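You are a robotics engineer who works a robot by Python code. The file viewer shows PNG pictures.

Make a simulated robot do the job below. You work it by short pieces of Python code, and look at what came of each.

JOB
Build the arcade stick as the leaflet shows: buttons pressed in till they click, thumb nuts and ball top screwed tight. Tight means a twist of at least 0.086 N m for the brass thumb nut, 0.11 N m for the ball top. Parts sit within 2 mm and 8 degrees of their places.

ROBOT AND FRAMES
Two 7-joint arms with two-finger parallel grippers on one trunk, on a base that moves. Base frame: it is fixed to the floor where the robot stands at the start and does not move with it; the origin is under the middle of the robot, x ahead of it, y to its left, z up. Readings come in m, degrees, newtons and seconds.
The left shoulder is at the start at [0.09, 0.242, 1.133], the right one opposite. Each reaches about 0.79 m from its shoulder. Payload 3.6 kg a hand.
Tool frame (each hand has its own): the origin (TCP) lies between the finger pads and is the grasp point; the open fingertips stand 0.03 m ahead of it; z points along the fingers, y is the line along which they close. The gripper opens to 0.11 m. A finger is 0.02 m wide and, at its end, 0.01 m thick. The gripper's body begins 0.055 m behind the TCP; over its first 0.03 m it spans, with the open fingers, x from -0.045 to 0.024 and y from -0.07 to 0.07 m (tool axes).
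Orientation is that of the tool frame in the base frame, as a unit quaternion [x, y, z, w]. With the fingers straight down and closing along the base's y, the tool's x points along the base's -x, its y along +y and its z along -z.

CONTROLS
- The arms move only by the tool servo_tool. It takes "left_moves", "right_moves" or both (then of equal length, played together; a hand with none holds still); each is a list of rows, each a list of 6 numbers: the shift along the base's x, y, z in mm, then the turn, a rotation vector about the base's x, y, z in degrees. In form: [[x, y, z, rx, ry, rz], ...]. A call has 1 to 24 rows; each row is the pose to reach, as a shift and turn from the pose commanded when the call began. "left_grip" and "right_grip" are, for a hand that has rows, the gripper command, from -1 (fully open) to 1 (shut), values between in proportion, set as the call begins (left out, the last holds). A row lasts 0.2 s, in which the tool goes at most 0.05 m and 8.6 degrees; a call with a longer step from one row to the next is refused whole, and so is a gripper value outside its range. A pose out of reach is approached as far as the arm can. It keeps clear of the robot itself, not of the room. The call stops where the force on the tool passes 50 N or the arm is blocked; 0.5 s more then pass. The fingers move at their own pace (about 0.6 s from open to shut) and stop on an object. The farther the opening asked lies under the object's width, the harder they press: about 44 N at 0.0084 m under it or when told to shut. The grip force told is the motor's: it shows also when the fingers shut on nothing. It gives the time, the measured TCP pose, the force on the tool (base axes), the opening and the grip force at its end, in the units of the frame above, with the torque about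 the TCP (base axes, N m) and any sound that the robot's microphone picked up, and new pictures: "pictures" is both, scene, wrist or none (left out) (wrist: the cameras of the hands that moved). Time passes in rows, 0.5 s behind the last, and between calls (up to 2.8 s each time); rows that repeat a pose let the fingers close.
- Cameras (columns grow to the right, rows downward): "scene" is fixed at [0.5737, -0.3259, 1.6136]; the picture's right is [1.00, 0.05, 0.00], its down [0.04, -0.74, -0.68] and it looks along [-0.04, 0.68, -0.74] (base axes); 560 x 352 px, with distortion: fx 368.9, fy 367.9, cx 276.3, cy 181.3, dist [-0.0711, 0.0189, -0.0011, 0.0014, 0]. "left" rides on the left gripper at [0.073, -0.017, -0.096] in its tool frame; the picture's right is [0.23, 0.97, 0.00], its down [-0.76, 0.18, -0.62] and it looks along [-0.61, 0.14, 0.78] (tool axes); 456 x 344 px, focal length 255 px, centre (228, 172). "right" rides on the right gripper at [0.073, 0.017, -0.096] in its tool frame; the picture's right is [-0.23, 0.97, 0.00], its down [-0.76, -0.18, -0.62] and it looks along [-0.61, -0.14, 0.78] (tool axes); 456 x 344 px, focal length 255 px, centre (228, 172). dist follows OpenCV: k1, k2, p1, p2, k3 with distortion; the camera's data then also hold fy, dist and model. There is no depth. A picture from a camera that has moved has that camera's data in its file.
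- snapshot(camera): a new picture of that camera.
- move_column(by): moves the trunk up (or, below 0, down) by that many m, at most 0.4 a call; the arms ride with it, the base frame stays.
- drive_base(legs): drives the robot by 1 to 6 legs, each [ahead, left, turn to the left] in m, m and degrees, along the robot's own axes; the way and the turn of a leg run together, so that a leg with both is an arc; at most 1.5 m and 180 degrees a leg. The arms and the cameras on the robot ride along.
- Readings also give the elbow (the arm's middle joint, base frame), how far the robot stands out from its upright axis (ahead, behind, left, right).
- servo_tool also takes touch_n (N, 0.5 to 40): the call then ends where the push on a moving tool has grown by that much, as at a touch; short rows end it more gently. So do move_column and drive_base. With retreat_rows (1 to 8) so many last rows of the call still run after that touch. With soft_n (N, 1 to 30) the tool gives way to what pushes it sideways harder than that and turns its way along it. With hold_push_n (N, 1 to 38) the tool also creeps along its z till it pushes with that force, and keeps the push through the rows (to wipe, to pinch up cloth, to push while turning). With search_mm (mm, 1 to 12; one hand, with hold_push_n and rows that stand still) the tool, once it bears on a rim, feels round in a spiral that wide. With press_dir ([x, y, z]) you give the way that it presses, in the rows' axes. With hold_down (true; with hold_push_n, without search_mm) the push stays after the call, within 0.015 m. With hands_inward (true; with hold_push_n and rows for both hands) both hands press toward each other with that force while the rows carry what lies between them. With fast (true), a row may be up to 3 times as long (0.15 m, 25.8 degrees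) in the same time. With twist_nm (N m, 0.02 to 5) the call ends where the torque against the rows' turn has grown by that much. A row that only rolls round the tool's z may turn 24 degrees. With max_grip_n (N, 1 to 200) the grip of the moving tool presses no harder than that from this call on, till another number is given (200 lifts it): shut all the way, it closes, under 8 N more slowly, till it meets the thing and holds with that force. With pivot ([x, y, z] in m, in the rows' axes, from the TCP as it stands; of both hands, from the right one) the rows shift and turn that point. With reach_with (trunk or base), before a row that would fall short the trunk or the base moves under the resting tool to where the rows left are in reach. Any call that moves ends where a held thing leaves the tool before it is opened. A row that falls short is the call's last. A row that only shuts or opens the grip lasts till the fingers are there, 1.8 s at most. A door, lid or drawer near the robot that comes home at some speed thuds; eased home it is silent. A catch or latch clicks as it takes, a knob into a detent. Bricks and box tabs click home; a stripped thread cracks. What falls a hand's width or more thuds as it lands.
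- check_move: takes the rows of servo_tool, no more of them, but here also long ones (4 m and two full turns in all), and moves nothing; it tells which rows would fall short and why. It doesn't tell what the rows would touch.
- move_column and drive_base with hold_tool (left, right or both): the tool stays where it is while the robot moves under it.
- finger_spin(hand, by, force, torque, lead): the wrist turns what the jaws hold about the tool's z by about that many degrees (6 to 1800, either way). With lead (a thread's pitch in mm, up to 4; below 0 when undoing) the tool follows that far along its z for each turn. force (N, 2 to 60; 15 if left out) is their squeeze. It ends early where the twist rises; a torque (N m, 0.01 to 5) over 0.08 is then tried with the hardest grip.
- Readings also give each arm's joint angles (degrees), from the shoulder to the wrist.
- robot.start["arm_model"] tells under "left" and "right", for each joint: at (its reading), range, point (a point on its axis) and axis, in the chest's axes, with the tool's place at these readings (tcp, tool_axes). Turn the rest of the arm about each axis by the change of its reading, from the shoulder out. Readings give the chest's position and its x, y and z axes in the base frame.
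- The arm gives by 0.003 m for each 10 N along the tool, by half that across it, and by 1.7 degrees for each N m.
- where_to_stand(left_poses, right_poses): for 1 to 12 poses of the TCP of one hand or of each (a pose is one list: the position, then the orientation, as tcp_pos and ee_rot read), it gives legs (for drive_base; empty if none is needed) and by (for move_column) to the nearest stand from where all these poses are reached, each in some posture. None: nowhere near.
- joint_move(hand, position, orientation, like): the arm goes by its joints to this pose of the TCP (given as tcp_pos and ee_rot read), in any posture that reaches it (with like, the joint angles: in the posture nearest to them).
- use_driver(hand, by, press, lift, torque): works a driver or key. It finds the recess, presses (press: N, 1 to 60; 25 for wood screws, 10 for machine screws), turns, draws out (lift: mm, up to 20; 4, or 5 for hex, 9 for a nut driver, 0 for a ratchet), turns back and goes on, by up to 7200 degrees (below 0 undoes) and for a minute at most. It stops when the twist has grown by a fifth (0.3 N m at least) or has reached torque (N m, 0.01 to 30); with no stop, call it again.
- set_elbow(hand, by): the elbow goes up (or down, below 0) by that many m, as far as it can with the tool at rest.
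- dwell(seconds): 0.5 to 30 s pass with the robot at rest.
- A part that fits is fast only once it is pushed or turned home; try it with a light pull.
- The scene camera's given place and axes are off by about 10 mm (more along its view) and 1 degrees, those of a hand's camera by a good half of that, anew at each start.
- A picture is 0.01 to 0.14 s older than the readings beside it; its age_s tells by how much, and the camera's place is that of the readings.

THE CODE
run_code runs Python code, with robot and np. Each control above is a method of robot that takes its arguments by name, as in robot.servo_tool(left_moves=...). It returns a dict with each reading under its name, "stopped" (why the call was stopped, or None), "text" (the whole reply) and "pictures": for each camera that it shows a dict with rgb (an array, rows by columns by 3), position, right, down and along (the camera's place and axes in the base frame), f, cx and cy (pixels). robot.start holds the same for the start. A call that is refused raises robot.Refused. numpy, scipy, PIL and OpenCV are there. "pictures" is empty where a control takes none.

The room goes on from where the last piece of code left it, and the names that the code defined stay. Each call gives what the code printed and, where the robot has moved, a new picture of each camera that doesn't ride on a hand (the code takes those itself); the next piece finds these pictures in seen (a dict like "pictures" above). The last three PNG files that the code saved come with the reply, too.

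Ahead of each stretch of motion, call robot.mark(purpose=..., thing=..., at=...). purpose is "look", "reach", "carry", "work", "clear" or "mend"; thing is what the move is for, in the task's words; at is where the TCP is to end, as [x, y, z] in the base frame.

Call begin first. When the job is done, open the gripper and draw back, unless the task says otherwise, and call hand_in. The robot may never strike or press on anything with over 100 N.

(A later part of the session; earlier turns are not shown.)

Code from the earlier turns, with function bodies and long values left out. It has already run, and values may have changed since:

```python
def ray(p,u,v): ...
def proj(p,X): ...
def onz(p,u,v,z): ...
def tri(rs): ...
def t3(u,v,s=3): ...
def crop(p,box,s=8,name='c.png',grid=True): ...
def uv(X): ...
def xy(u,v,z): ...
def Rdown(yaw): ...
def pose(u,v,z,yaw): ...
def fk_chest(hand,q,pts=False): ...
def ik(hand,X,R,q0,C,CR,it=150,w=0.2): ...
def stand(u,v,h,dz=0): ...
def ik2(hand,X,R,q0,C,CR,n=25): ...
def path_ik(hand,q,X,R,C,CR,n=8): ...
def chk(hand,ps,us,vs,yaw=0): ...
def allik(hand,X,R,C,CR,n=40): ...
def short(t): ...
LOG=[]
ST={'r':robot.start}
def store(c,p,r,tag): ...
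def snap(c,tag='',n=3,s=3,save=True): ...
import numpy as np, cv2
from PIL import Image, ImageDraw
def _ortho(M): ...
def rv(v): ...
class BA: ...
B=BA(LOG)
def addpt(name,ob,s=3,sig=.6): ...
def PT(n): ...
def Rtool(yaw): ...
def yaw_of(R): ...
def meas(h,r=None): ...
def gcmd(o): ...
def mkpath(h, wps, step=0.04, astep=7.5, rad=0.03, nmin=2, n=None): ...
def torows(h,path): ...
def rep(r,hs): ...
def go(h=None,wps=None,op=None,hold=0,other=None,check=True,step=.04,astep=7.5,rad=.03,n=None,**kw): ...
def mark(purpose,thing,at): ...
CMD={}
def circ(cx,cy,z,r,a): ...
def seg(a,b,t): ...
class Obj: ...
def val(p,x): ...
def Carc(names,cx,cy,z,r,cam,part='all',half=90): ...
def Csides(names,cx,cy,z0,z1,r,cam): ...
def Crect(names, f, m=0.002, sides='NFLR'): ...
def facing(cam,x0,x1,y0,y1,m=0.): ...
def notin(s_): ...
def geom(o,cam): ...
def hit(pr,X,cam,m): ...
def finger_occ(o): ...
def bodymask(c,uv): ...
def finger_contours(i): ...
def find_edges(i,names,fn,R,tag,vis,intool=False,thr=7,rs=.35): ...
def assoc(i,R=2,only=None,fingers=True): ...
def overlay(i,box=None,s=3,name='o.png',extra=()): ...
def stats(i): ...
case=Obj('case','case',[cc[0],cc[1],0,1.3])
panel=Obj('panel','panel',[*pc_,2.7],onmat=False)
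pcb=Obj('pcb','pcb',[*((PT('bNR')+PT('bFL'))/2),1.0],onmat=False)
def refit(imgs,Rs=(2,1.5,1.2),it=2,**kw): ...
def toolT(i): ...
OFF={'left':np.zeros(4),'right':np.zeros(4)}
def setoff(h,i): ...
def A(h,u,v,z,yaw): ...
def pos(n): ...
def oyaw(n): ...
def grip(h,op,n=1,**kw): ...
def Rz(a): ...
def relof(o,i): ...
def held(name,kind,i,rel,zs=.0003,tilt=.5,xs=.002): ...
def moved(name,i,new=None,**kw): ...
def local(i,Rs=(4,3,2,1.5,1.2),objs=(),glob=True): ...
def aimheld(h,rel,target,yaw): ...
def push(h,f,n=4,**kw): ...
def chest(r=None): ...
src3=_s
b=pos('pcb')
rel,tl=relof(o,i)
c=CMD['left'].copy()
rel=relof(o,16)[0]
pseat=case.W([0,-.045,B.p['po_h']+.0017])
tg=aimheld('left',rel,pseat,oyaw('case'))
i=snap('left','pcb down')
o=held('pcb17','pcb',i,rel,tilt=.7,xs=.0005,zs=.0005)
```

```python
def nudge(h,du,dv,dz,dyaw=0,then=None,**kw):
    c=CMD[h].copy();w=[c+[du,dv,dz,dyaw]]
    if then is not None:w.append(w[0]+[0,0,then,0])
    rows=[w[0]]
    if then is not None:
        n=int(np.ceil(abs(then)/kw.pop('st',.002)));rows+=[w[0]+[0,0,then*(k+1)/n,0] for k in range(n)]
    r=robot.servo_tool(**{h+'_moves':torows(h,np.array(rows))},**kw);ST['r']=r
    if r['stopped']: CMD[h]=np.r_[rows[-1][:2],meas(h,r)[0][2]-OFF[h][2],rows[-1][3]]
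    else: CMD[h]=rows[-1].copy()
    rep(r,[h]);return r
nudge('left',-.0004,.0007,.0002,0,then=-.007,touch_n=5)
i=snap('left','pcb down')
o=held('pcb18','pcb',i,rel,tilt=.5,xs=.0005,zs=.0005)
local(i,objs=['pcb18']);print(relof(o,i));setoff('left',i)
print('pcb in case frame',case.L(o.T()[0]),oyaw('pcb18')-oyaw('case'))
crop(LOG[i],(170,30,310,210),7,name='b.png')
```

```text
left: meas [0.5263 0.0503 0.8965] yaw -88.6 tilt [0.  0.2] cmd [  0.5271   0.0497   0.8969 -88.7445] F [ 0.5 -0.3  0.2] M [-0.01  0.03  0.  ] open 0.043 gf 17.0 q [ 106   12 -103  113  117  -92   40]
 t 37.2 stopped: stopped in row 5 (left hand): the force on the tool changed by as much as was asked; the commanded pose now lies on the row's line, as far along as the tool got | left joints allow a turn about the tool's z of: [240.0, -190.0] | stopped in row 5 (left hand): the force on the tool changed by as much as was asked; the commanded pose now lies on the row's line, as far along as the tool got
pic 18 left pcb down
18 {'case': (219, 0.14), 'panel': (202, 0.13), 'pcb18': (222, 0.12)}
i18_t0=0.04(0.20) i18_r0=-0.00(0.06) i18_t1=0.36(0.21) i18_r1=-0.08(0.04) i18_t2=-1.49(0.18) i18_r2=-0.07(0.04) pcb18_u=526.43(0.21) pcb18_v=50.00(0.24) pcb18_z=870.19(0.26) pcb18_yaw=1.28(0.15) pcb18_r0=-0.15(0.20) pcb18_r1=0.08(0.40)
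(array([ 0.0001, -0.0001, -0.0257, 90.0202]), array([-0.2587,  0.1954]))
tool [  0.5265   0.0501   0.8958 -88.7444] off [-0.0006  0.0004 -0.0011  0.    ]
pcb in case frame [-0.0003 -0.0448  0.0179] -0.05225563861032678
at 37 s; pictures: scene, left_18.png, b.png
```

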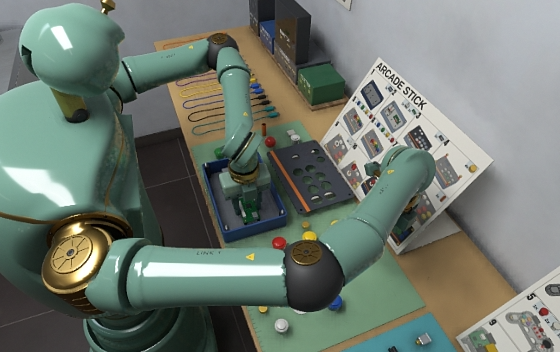

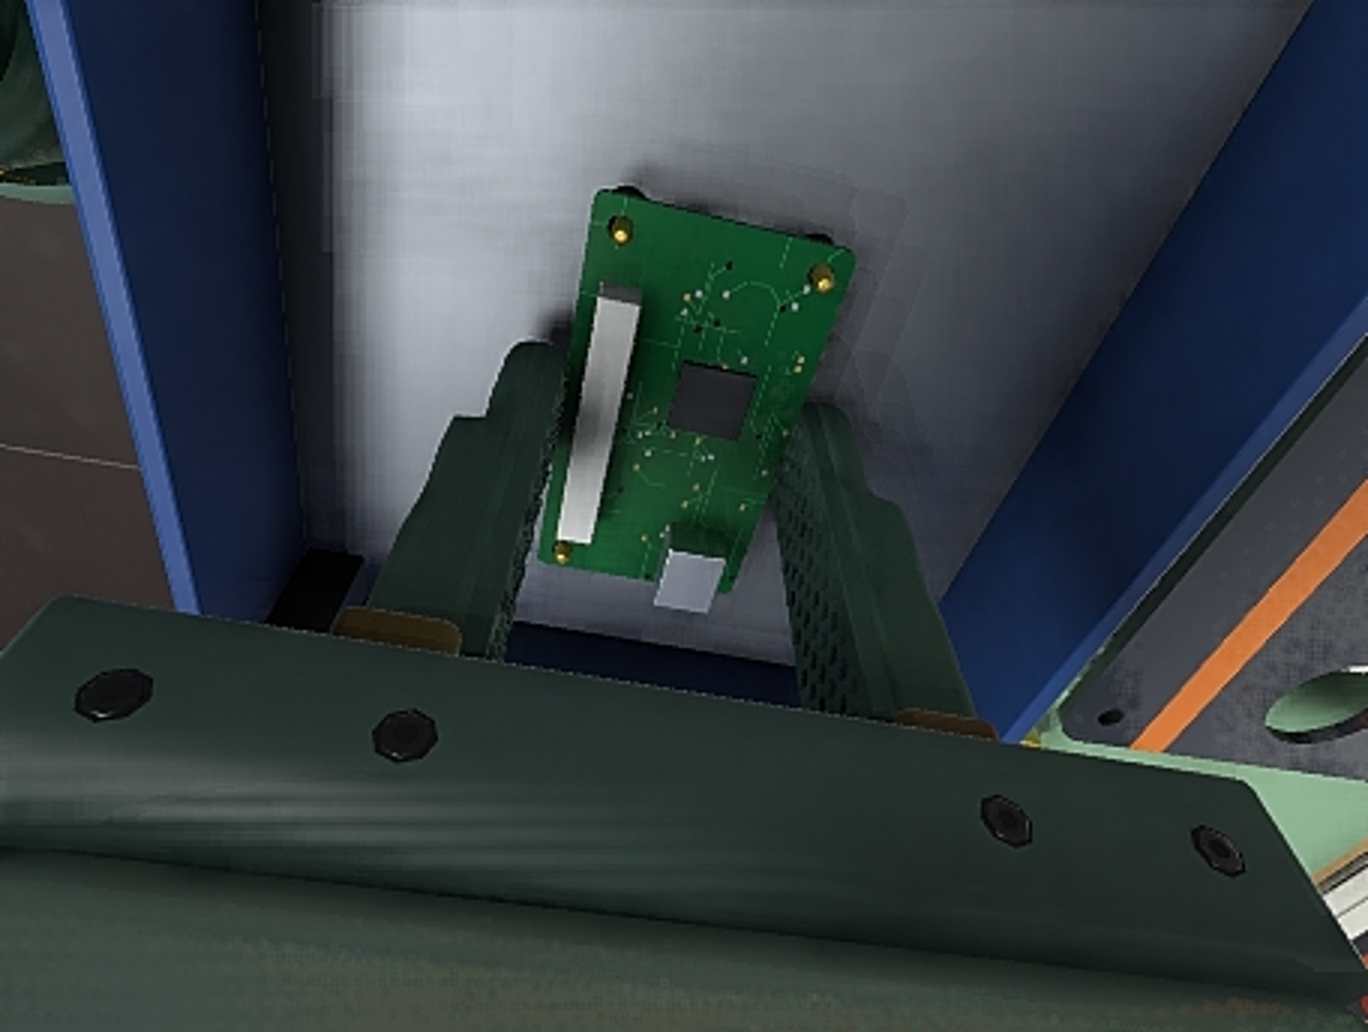

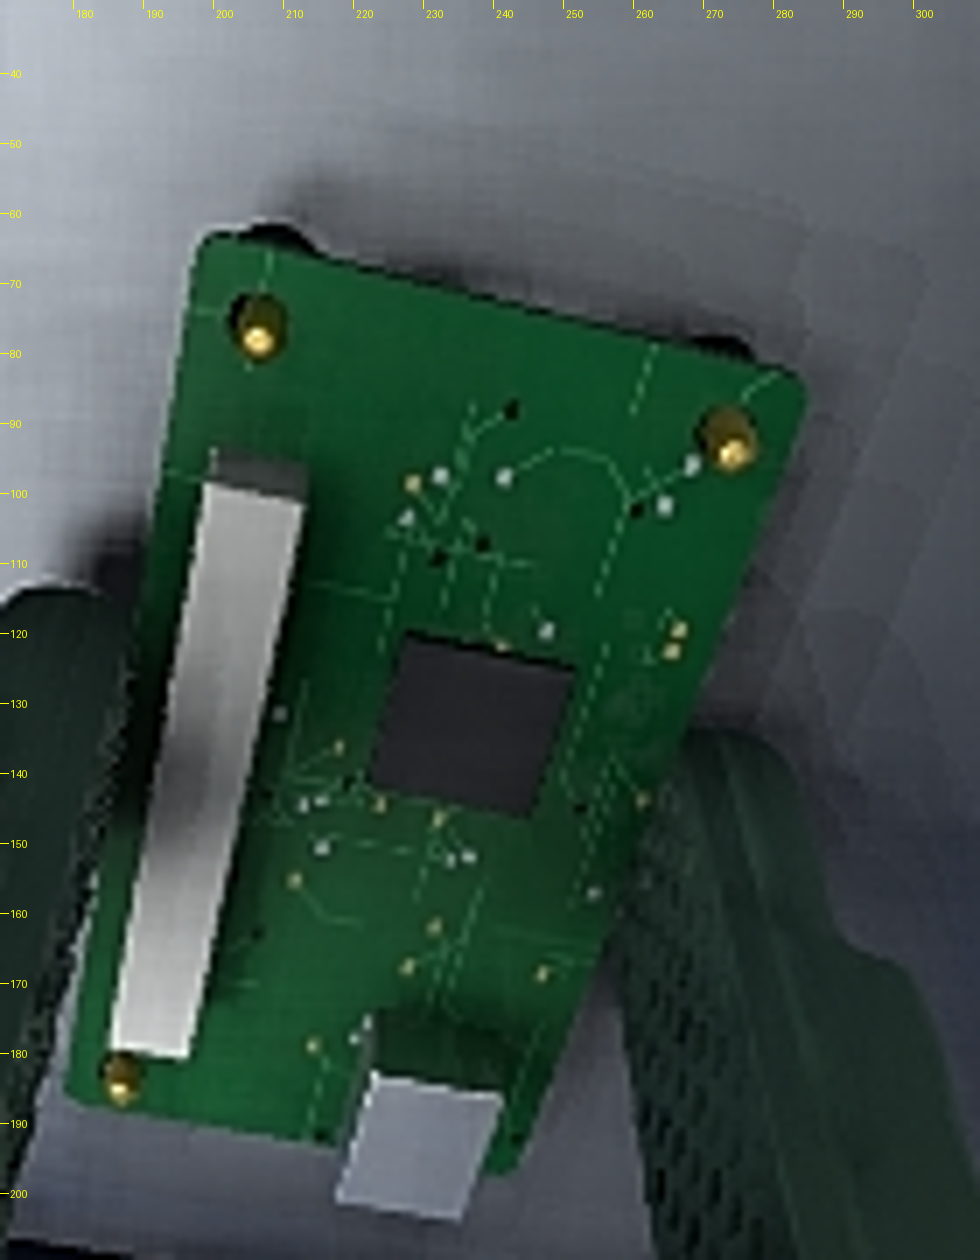

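```python
pS=Obj('pcbS','pcb',[*pos('pcb18'),oyaw('pcb18')],onmat=False,sig=(.0005,.0005,.0003,.005));pS.first=len(LOG)
g=panel.W([-.005,.014,0]);yl=oyaw('panel')-90
mark('clear','circuit board',(*CMD['left'][:2],.965))
grip('left',.054)
mark('reach','panel',(g[0],g[1],g[2]+.02))
c=CMD['left'].copy()
go('left',[(c[0],c[1],.97,c[3]),(g[0],g[1],.97,yl),(g[0],g[1],.95,yl)],rad=.04)
i=snap('left','over panel');local(i);setoff('left',i);overlay(i,name='a.png')
j=snap('scene','pcb in',s=3)
```

```text
left: meas [0.5271 0.0504 0.8954] yaw -88.7 tilt [0.  0.2] cmd [  0.5271   0.0497   0.8969 -88.7445] F [ 0.2 -0.1 -0.5] M [ 0.01 -0.01  0.01] open 0.0542 gf 0.0 q [ 106   12 -103  113  117  -92   40]
 t 37.7 stopped: None | left joints allow a turn about the tool's z of: [240.0, -190.0]
left: meas [0.7077 0.127  0.9494] yaw -87.3 tilt [-0.2  0. ] cmd [  0.7093   0.1262   0.95   -87.1074] F [-1.  -1.1  0.3] M [ 0.03 -0.01  0.01] open 0.0542 gf 0.1 q [ 106   18  -96   80  128 -104    6]
 t 39.9 stopped: None | left joints allow a turn about the tool's z of: [210.0, -200.0]
pic 19 left over panel
19 {'case': (264, 0.11), 'panel': (1167, 0.1), 'pcbS': (68, 0.08), 'finger': (182, 0.2)}
i19_t0=0.83(0.21) i19_r0=0.04(0.05) i19_t1=0.24(0.21) i19_r1=0.00(0.04) i19_t2=-0.53(0.18) i19_r2=0.03(0.04)
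tool [  0.7088   0.1265   0.9495 -87.2872] off [-0.0005  0.0003 -0.0005 -0.1798]
pic 20 scene pcb in
at 40 s; pictures: scene, left_19.png, a.png, scene_20.png
```

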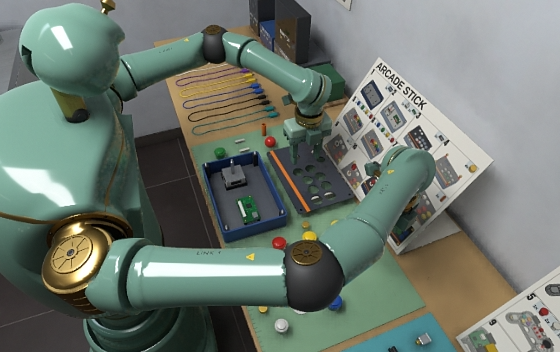

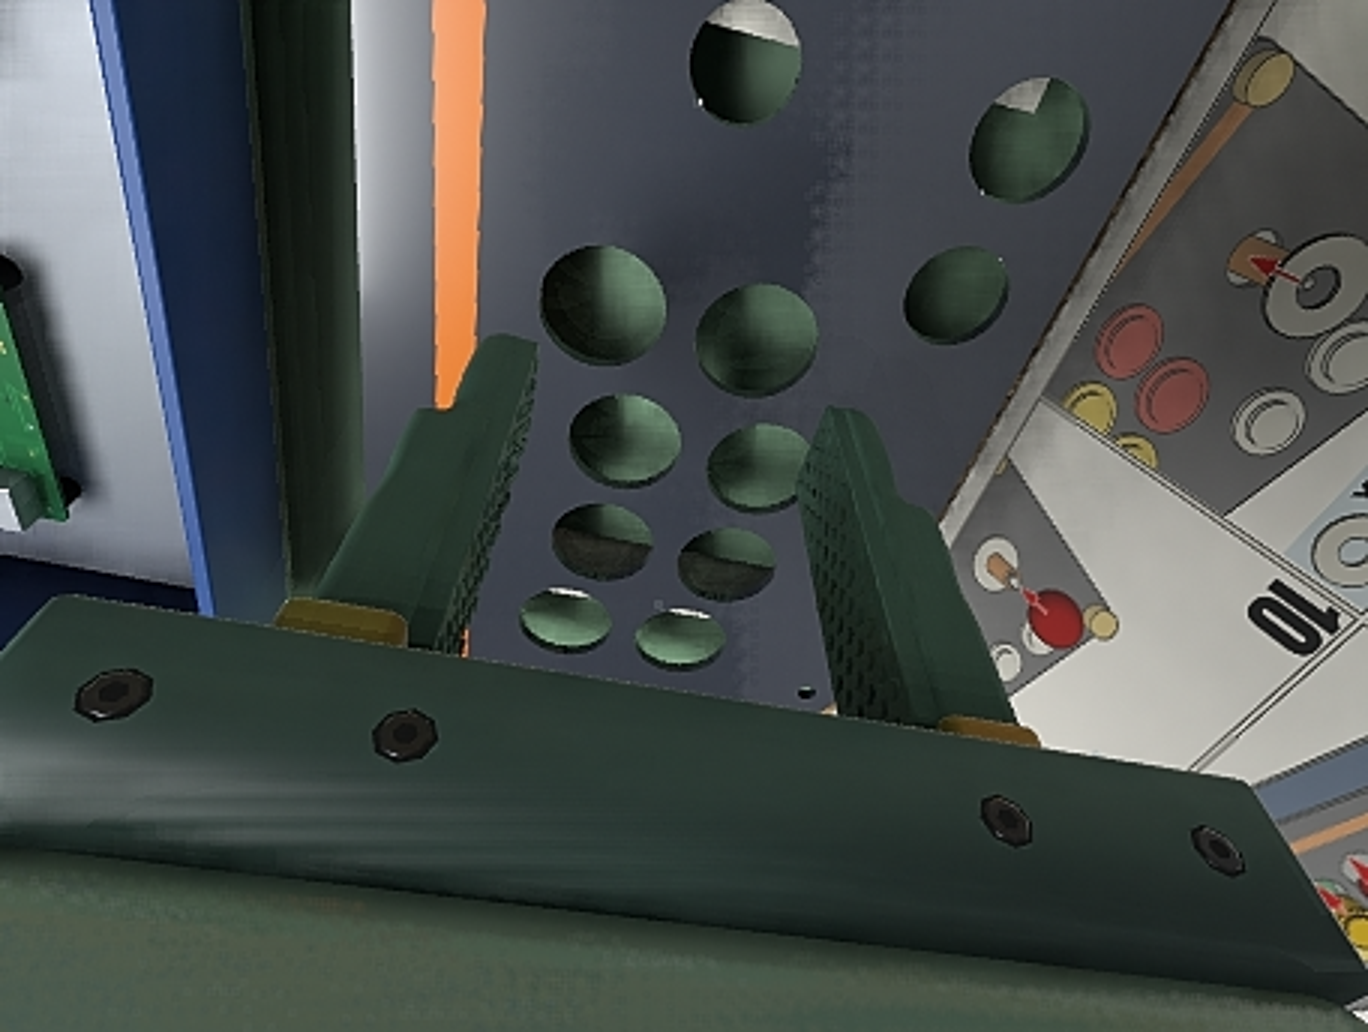

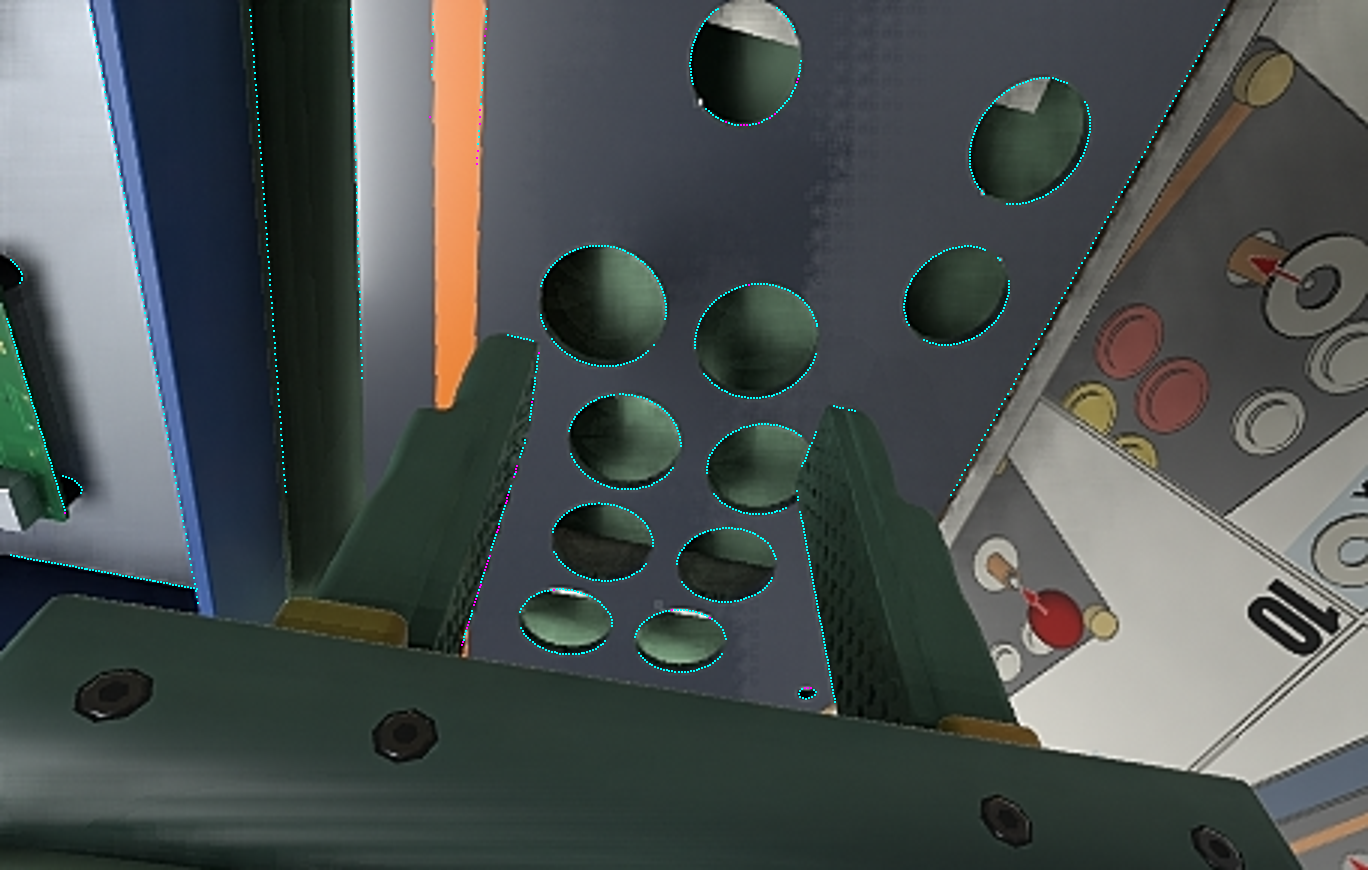

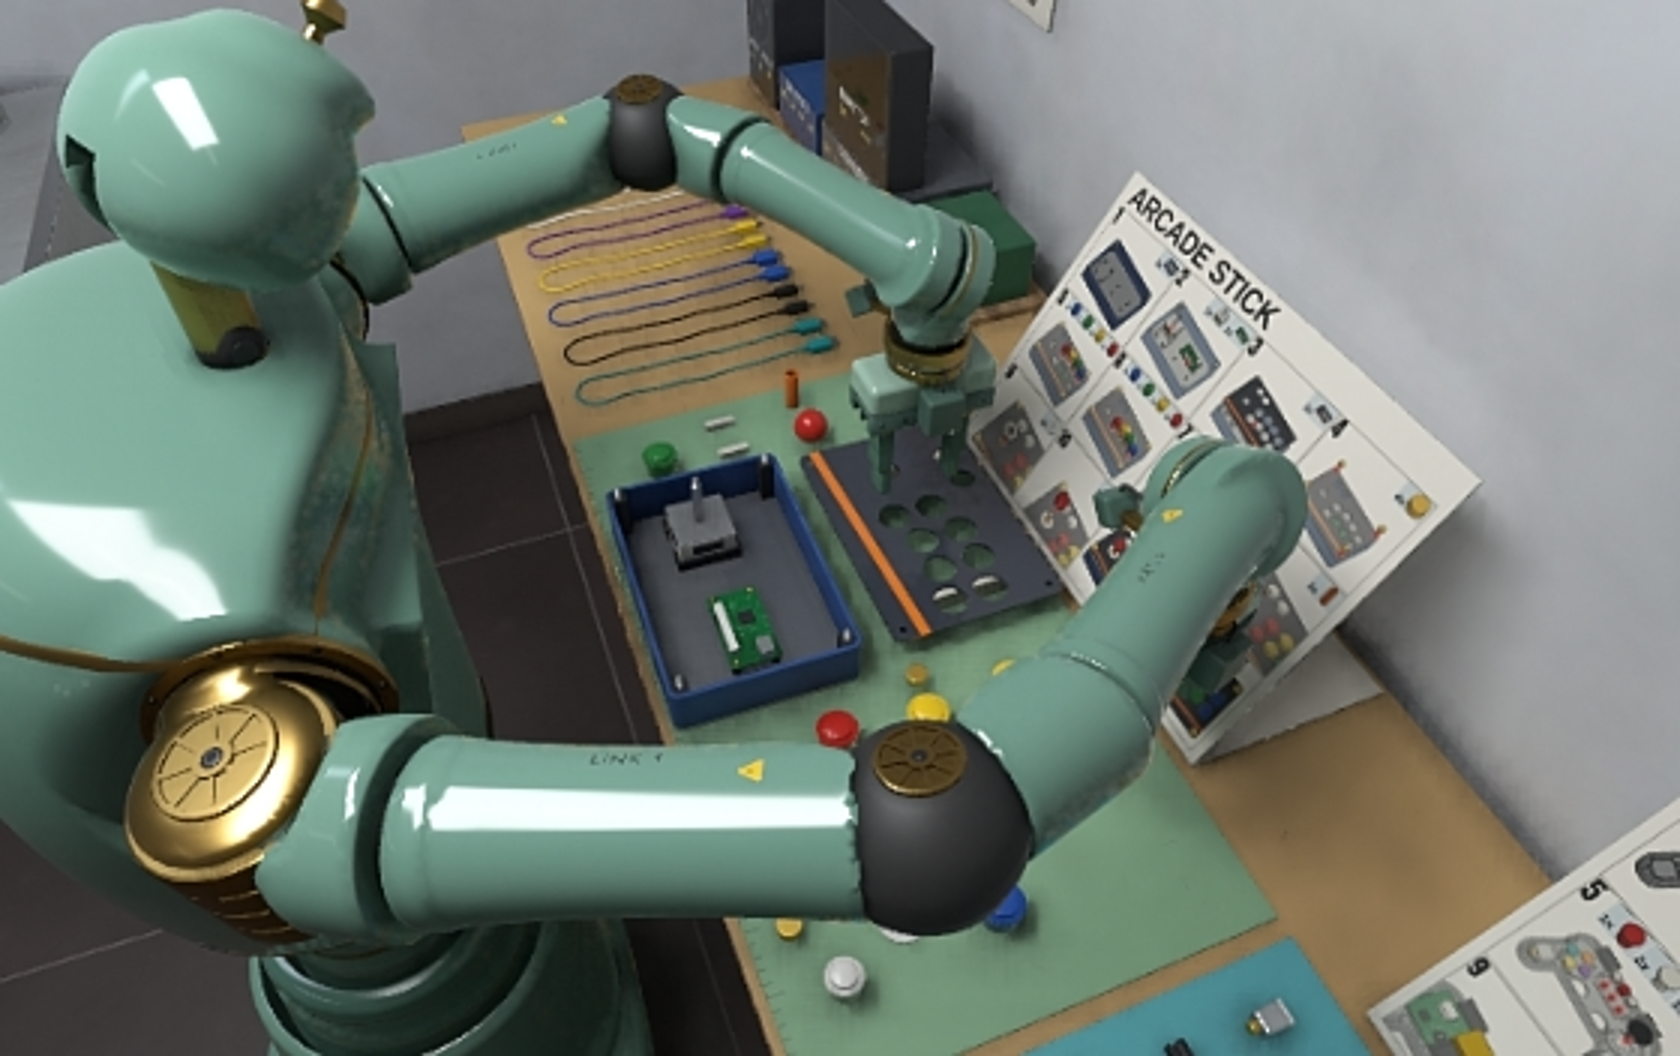

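```python
src3=src3.replace("C+=Crect(['pn_s0','pn_s1','pn_sz'],lambda p:(p['pn_s0'],p['pn_s1'],-b,b,p['pn_sz']),.005,'NF')","pass");exec(src3.replace("OBJ={}\n","",1))
B.edges=[b for b in B.edges if 'pn_s0' not in b['names']];B.solve(2);setoff('left',19)
g=panel.W([-.005,.014,0]);yl=oyaw('panel')-90
go('left',[A('left',g[0],g[1],g[2]+.020,yl)],op=.026,step=.013,max_grip_n=200)
grip('left',0)
i=snap('left','panel gripped');LOG[i]['free']=False
o=moved('panel',i,'panelG',sig=(.002,.002,.0002,.02));o.last=i
local(i,objs=['panelG']);rel,tl=relof(o,i);print(rel,tl);setoff('left',i)
overlay(i,name='a.png')
```

```text
tool [  0.7088   0.1265   0.9495 -87.3057] off [-0.0005  0.0003 -0.0005 -0.1983]
left: meas [0.7101 0.1253 0.8964] yaw -87.2 tilt [-0.3  0.1] cmd [  0.7098   0.1258   0.8967 -86.9449] F [0.  0.  0.2] M [ 0.03  0.02 -0.01] open 0.0262 gf 0.1 q [100  18 -97  78 121 -99   4]
 t 41.7 stopped: None | left joints allow a turn about the tool's z of: [190.0, -200.0]
left: meas [0.7106 0.1266 0.8957] yaw -87.2 tilt [-0.3  0.1] cmd [  0.7098   0.1258   0.8967 -86.9449] F [ 0.1 -0.  -0.9] M [-0.    0.02  0.04] open 0.0138 gf 44.2 q [ 100   18  -97   78  121 -100    4]
 t 42.3 stopped: None | left joints allow a turn about the tool's z of: [190.0, -200.0]
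pic 21 left panel gripped
21 {'case': (82, 0.12), 'panelG': (674, 0.1)}
panelG_u=715.86(0.26) panelG_v=111.54(0.75) panelG_z=876.30(0.19) panelG_yaw=2.73(0.09) panelG_r0=0.00(0.00) panelG_r1=0.00(0.00) i21_t0=-0.01(0.27) i21_r0=-0.01(0.06) i21_t1=0.14(0.74) i21_r1=-0.05(0.06) i21_t2=-0.58(0.23) i21_r2=0.03(0.07)
[ 0.0141  0.0051 -0.019  89.9849] [-0.1257 -0.2045]
tool [  0.7102   0.1254   0.8954 -87.2576] off [ 0.0004 -0.0005 -0.0014 -0.3126]
at 42 s; pictures: scene, left_21.png, a.png
```

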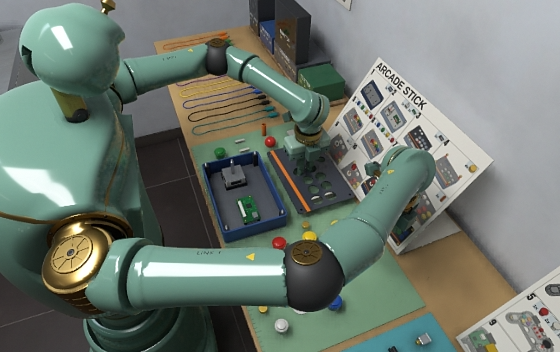

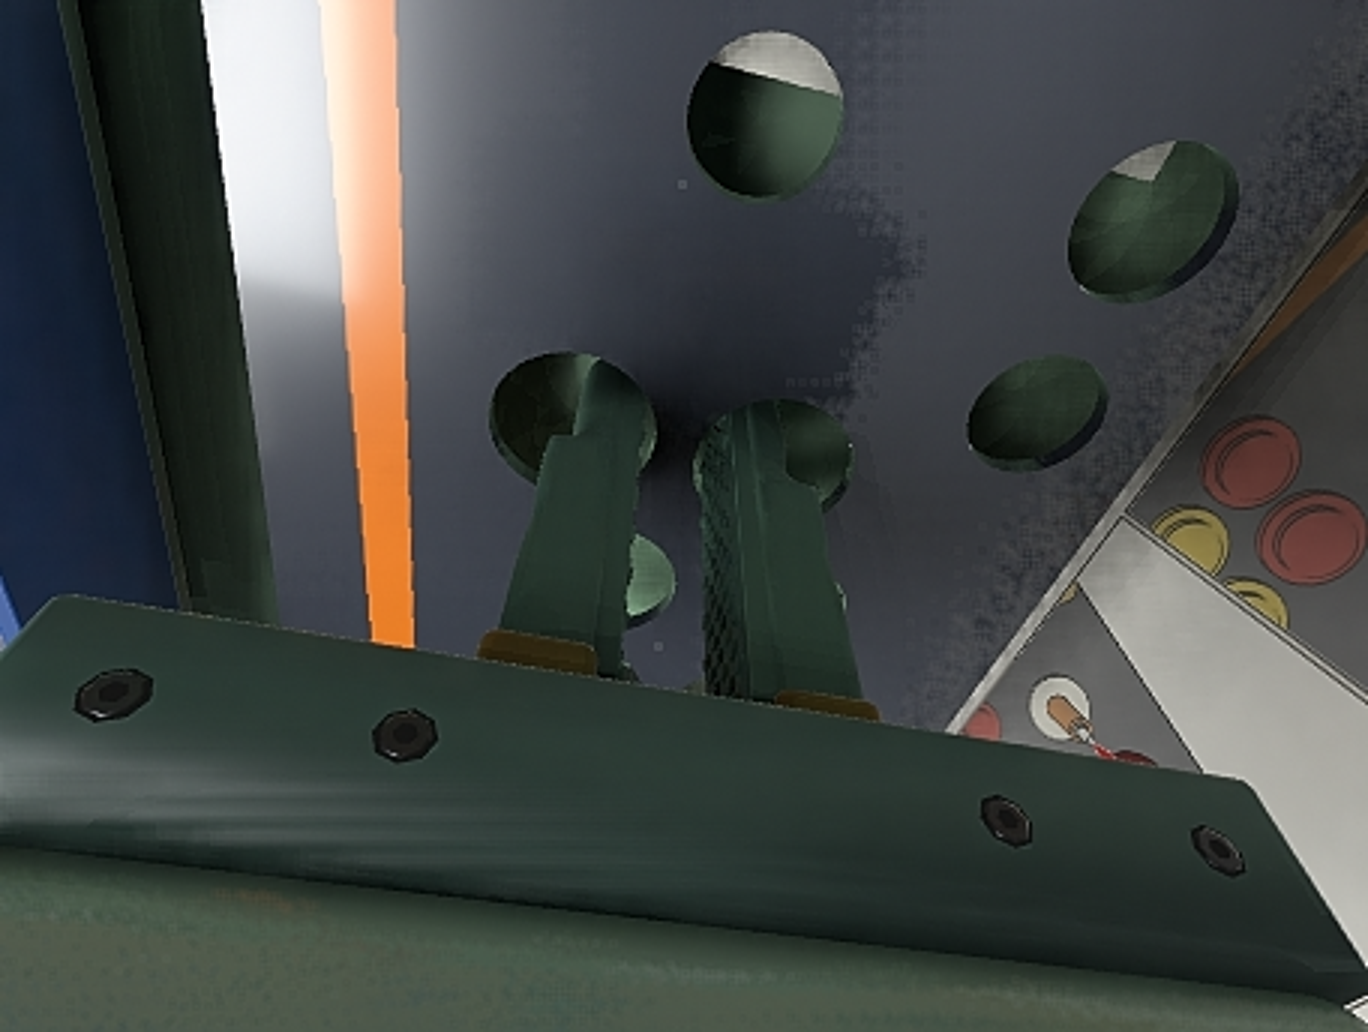

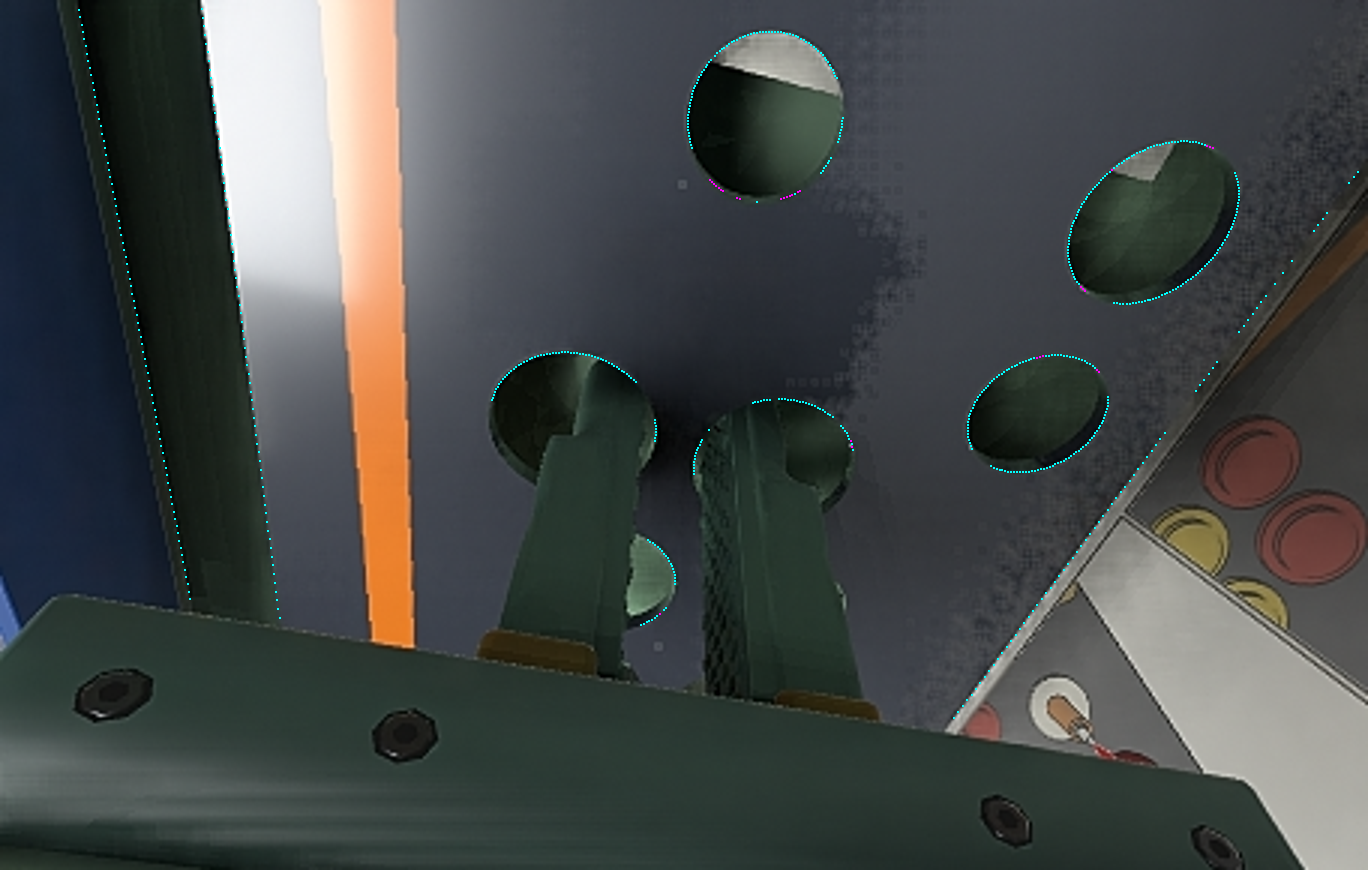

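```python
ptop=case.W([0,0,.050+.004]);tg=aimheld('left',rel,ptop,oyaw('case'));print(tg)
mark('carry','panel',tg);c=CMD['left'].copy()
go('left',[(c[0],c[1],.992,c[3]),(tg[0],tg[1],.992,tg[3])],rad=.035,step=.025)
i=snap('left','panel over case')
o=held('panelH','panel',i,rel,tilt=1.5,xs=.0005)
local(i,objs=['panelH']);print(relof(o,i));setoff('left',i)
print('panel in case frame',case.L(o.T()[0]),oyaw('panelH')-oyaw('case'))
overlay(i,name='a.png')
```

```text
[  0.52     0.1091   0.9266 -88.3486]
left: meas [0.5186 0.1118 0.9906] yaw -88.7 tilt [ 0.1 -0.1] cmd [  0.52     0.1091   0.992  -88.3486] F [ 1.5  0.7 -1.1] M [ 0.    0.01 -0.02] open 0.0138 gf 43.2 q [119  25 -98 123 133 -98  37]
 t 45.3 stopped: None | left joints allow a turn about the tool's z of: [250.0, -190.0]
pic 22 left panel over case
22 {'y2': (21, 0.13), 'panelH': (646, 0.11)}
i22_t0=-0.28(0.59) i22_r0=0.04(0.09) i22_t1=0.25(0.61) i22_r1=0.04(0.09) i22_t2=-0.55(0.61) i22_r2=-0.00(0.09) panelH_u=523.83(0.58) panelH_v=96.36(0.61) panelH_z=971.90(0.61) panelH_yaw=1.27(0.10) panelH_r0=-0.18(0.12) panelH_r1=-0.39(0.11)
(array([ 0.0141,  0.0049, -0.0191, 89.9831]), array([-0.1519, -0.353 ]))
tool [  0.5186   0.1104   0.991  -88.7109] off [-0.0014  0.0013 -0.001  -0.3623]
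panel in case frame [-0.0019  0.0018  0.1197] -0.0521952779361472
at 45 s; pictures: scene, left_22.png, a.png
```

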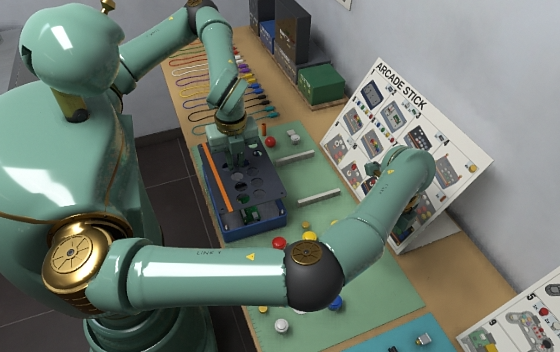

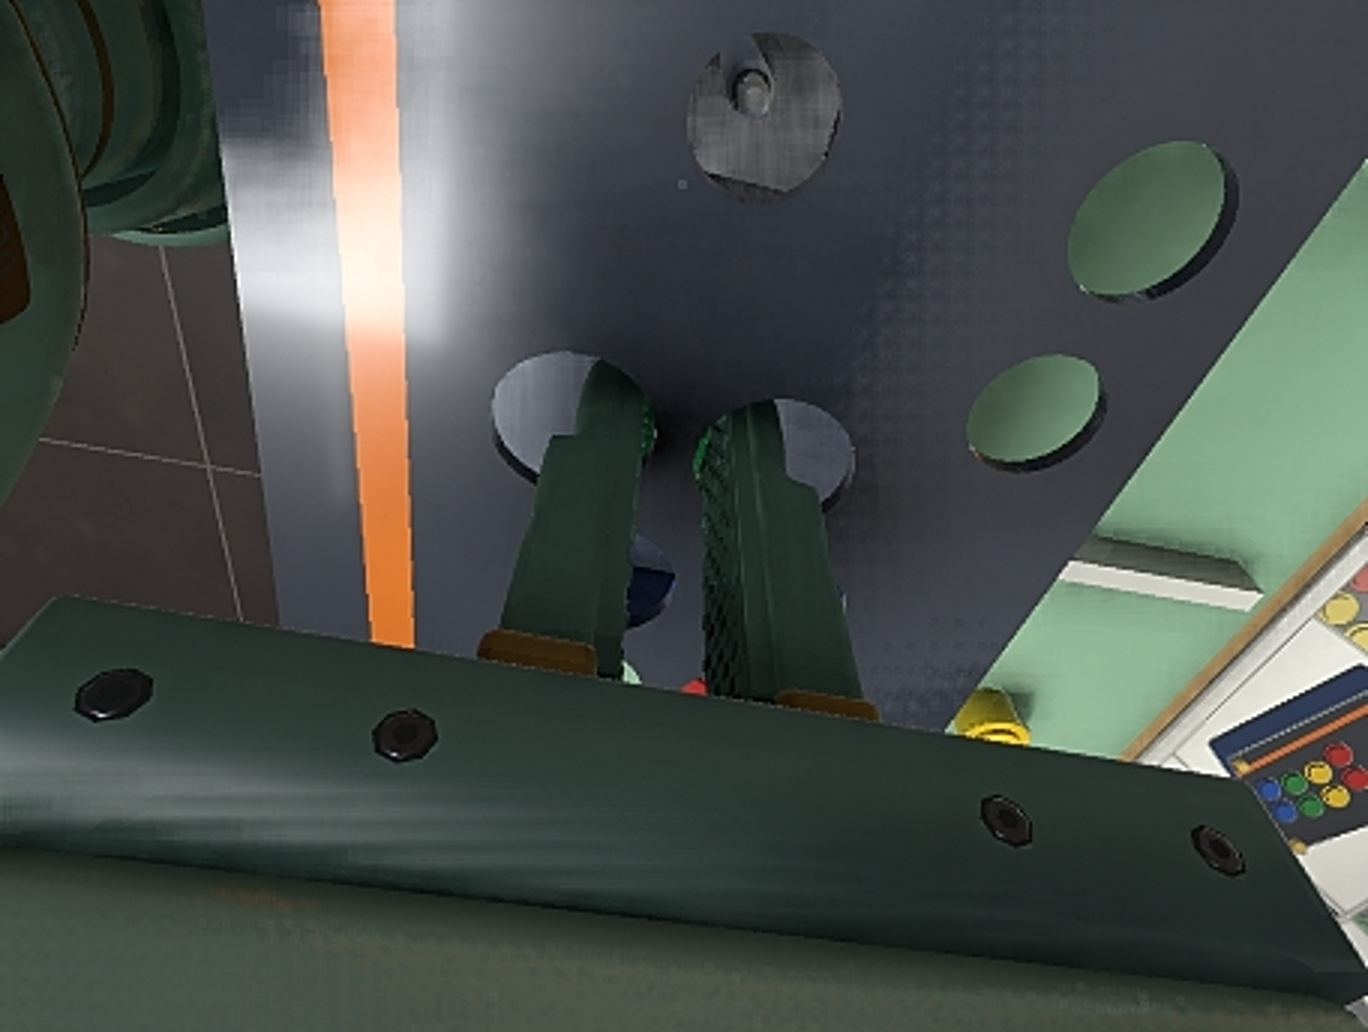

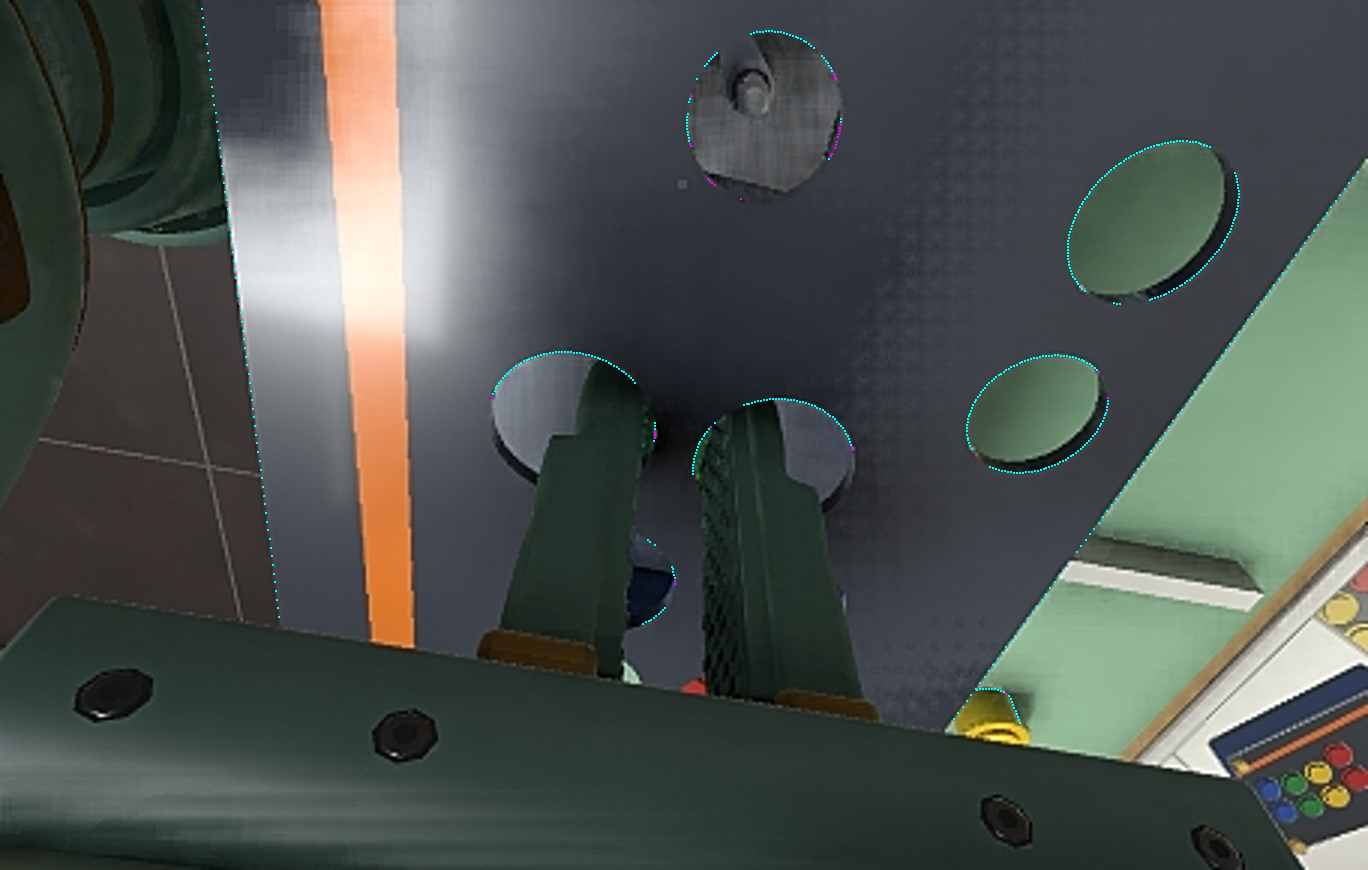

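```python
def zaxis(i,u,v,xy_):
    o,d=B.ray(i,u,v);t=((np.array(xy_[:2])-o[:2])@d[:2])/(d[:2]@d[:2]);X=o+t*d;return X[2]-B.p['zt'],np.linalg.norm(X[:2]-xy_[:2])
ims=[crop(LOG[6],(212,115,242,145),14,None),crop(LOG[5],(252,200,282,230),14,None),crop(LOG[13],(110,188,140,218),14,None),crop(LOG[11],(390,58,430,92),14,None),crop(LOG[11],(36,135,72,168),14,None),crop(LOG[9],(205,222,240,256),14,None)]
def montage(ims,cols,name):
    w=max(i.width for i in ims);h=max(i.height for i in ims);rows=-(-len(ims)//cols)
    M=Image.new('RGB',(w*cols,h*rows))
    for k,i in enumerate(ims):M.paste(i,((k%cols)*w,(k//cols)*h))
    M.save(name)
montage(ims,3,'a.png');crop(LOG[22],(222,4,288,72),14,'b.png')
print(zaxis(6,226.9,136.8,pos('stick')),zaxis(11,*t3(1260,240),case.W([.069,.109,0])),zaxis(11,*t3(139,476),case.W([-.069,.109,0])),zaxis(9,*t3(1195,210),case.W([.069,.109,0])))
```

```text
(np.float64(0.08122124954154764), np.float64(0.000154093709102542)) (np.float64(0.0608396917923143), np.float64(1.2701459677907592e-06)) (np.float64(0.06075767537683219), np.float64(5.553283804040323e-05)) (np.float64(0.06103065023161336), np.float64(1.660616485335733e-05))
at 45 s; pictures: a.png, b.png
```

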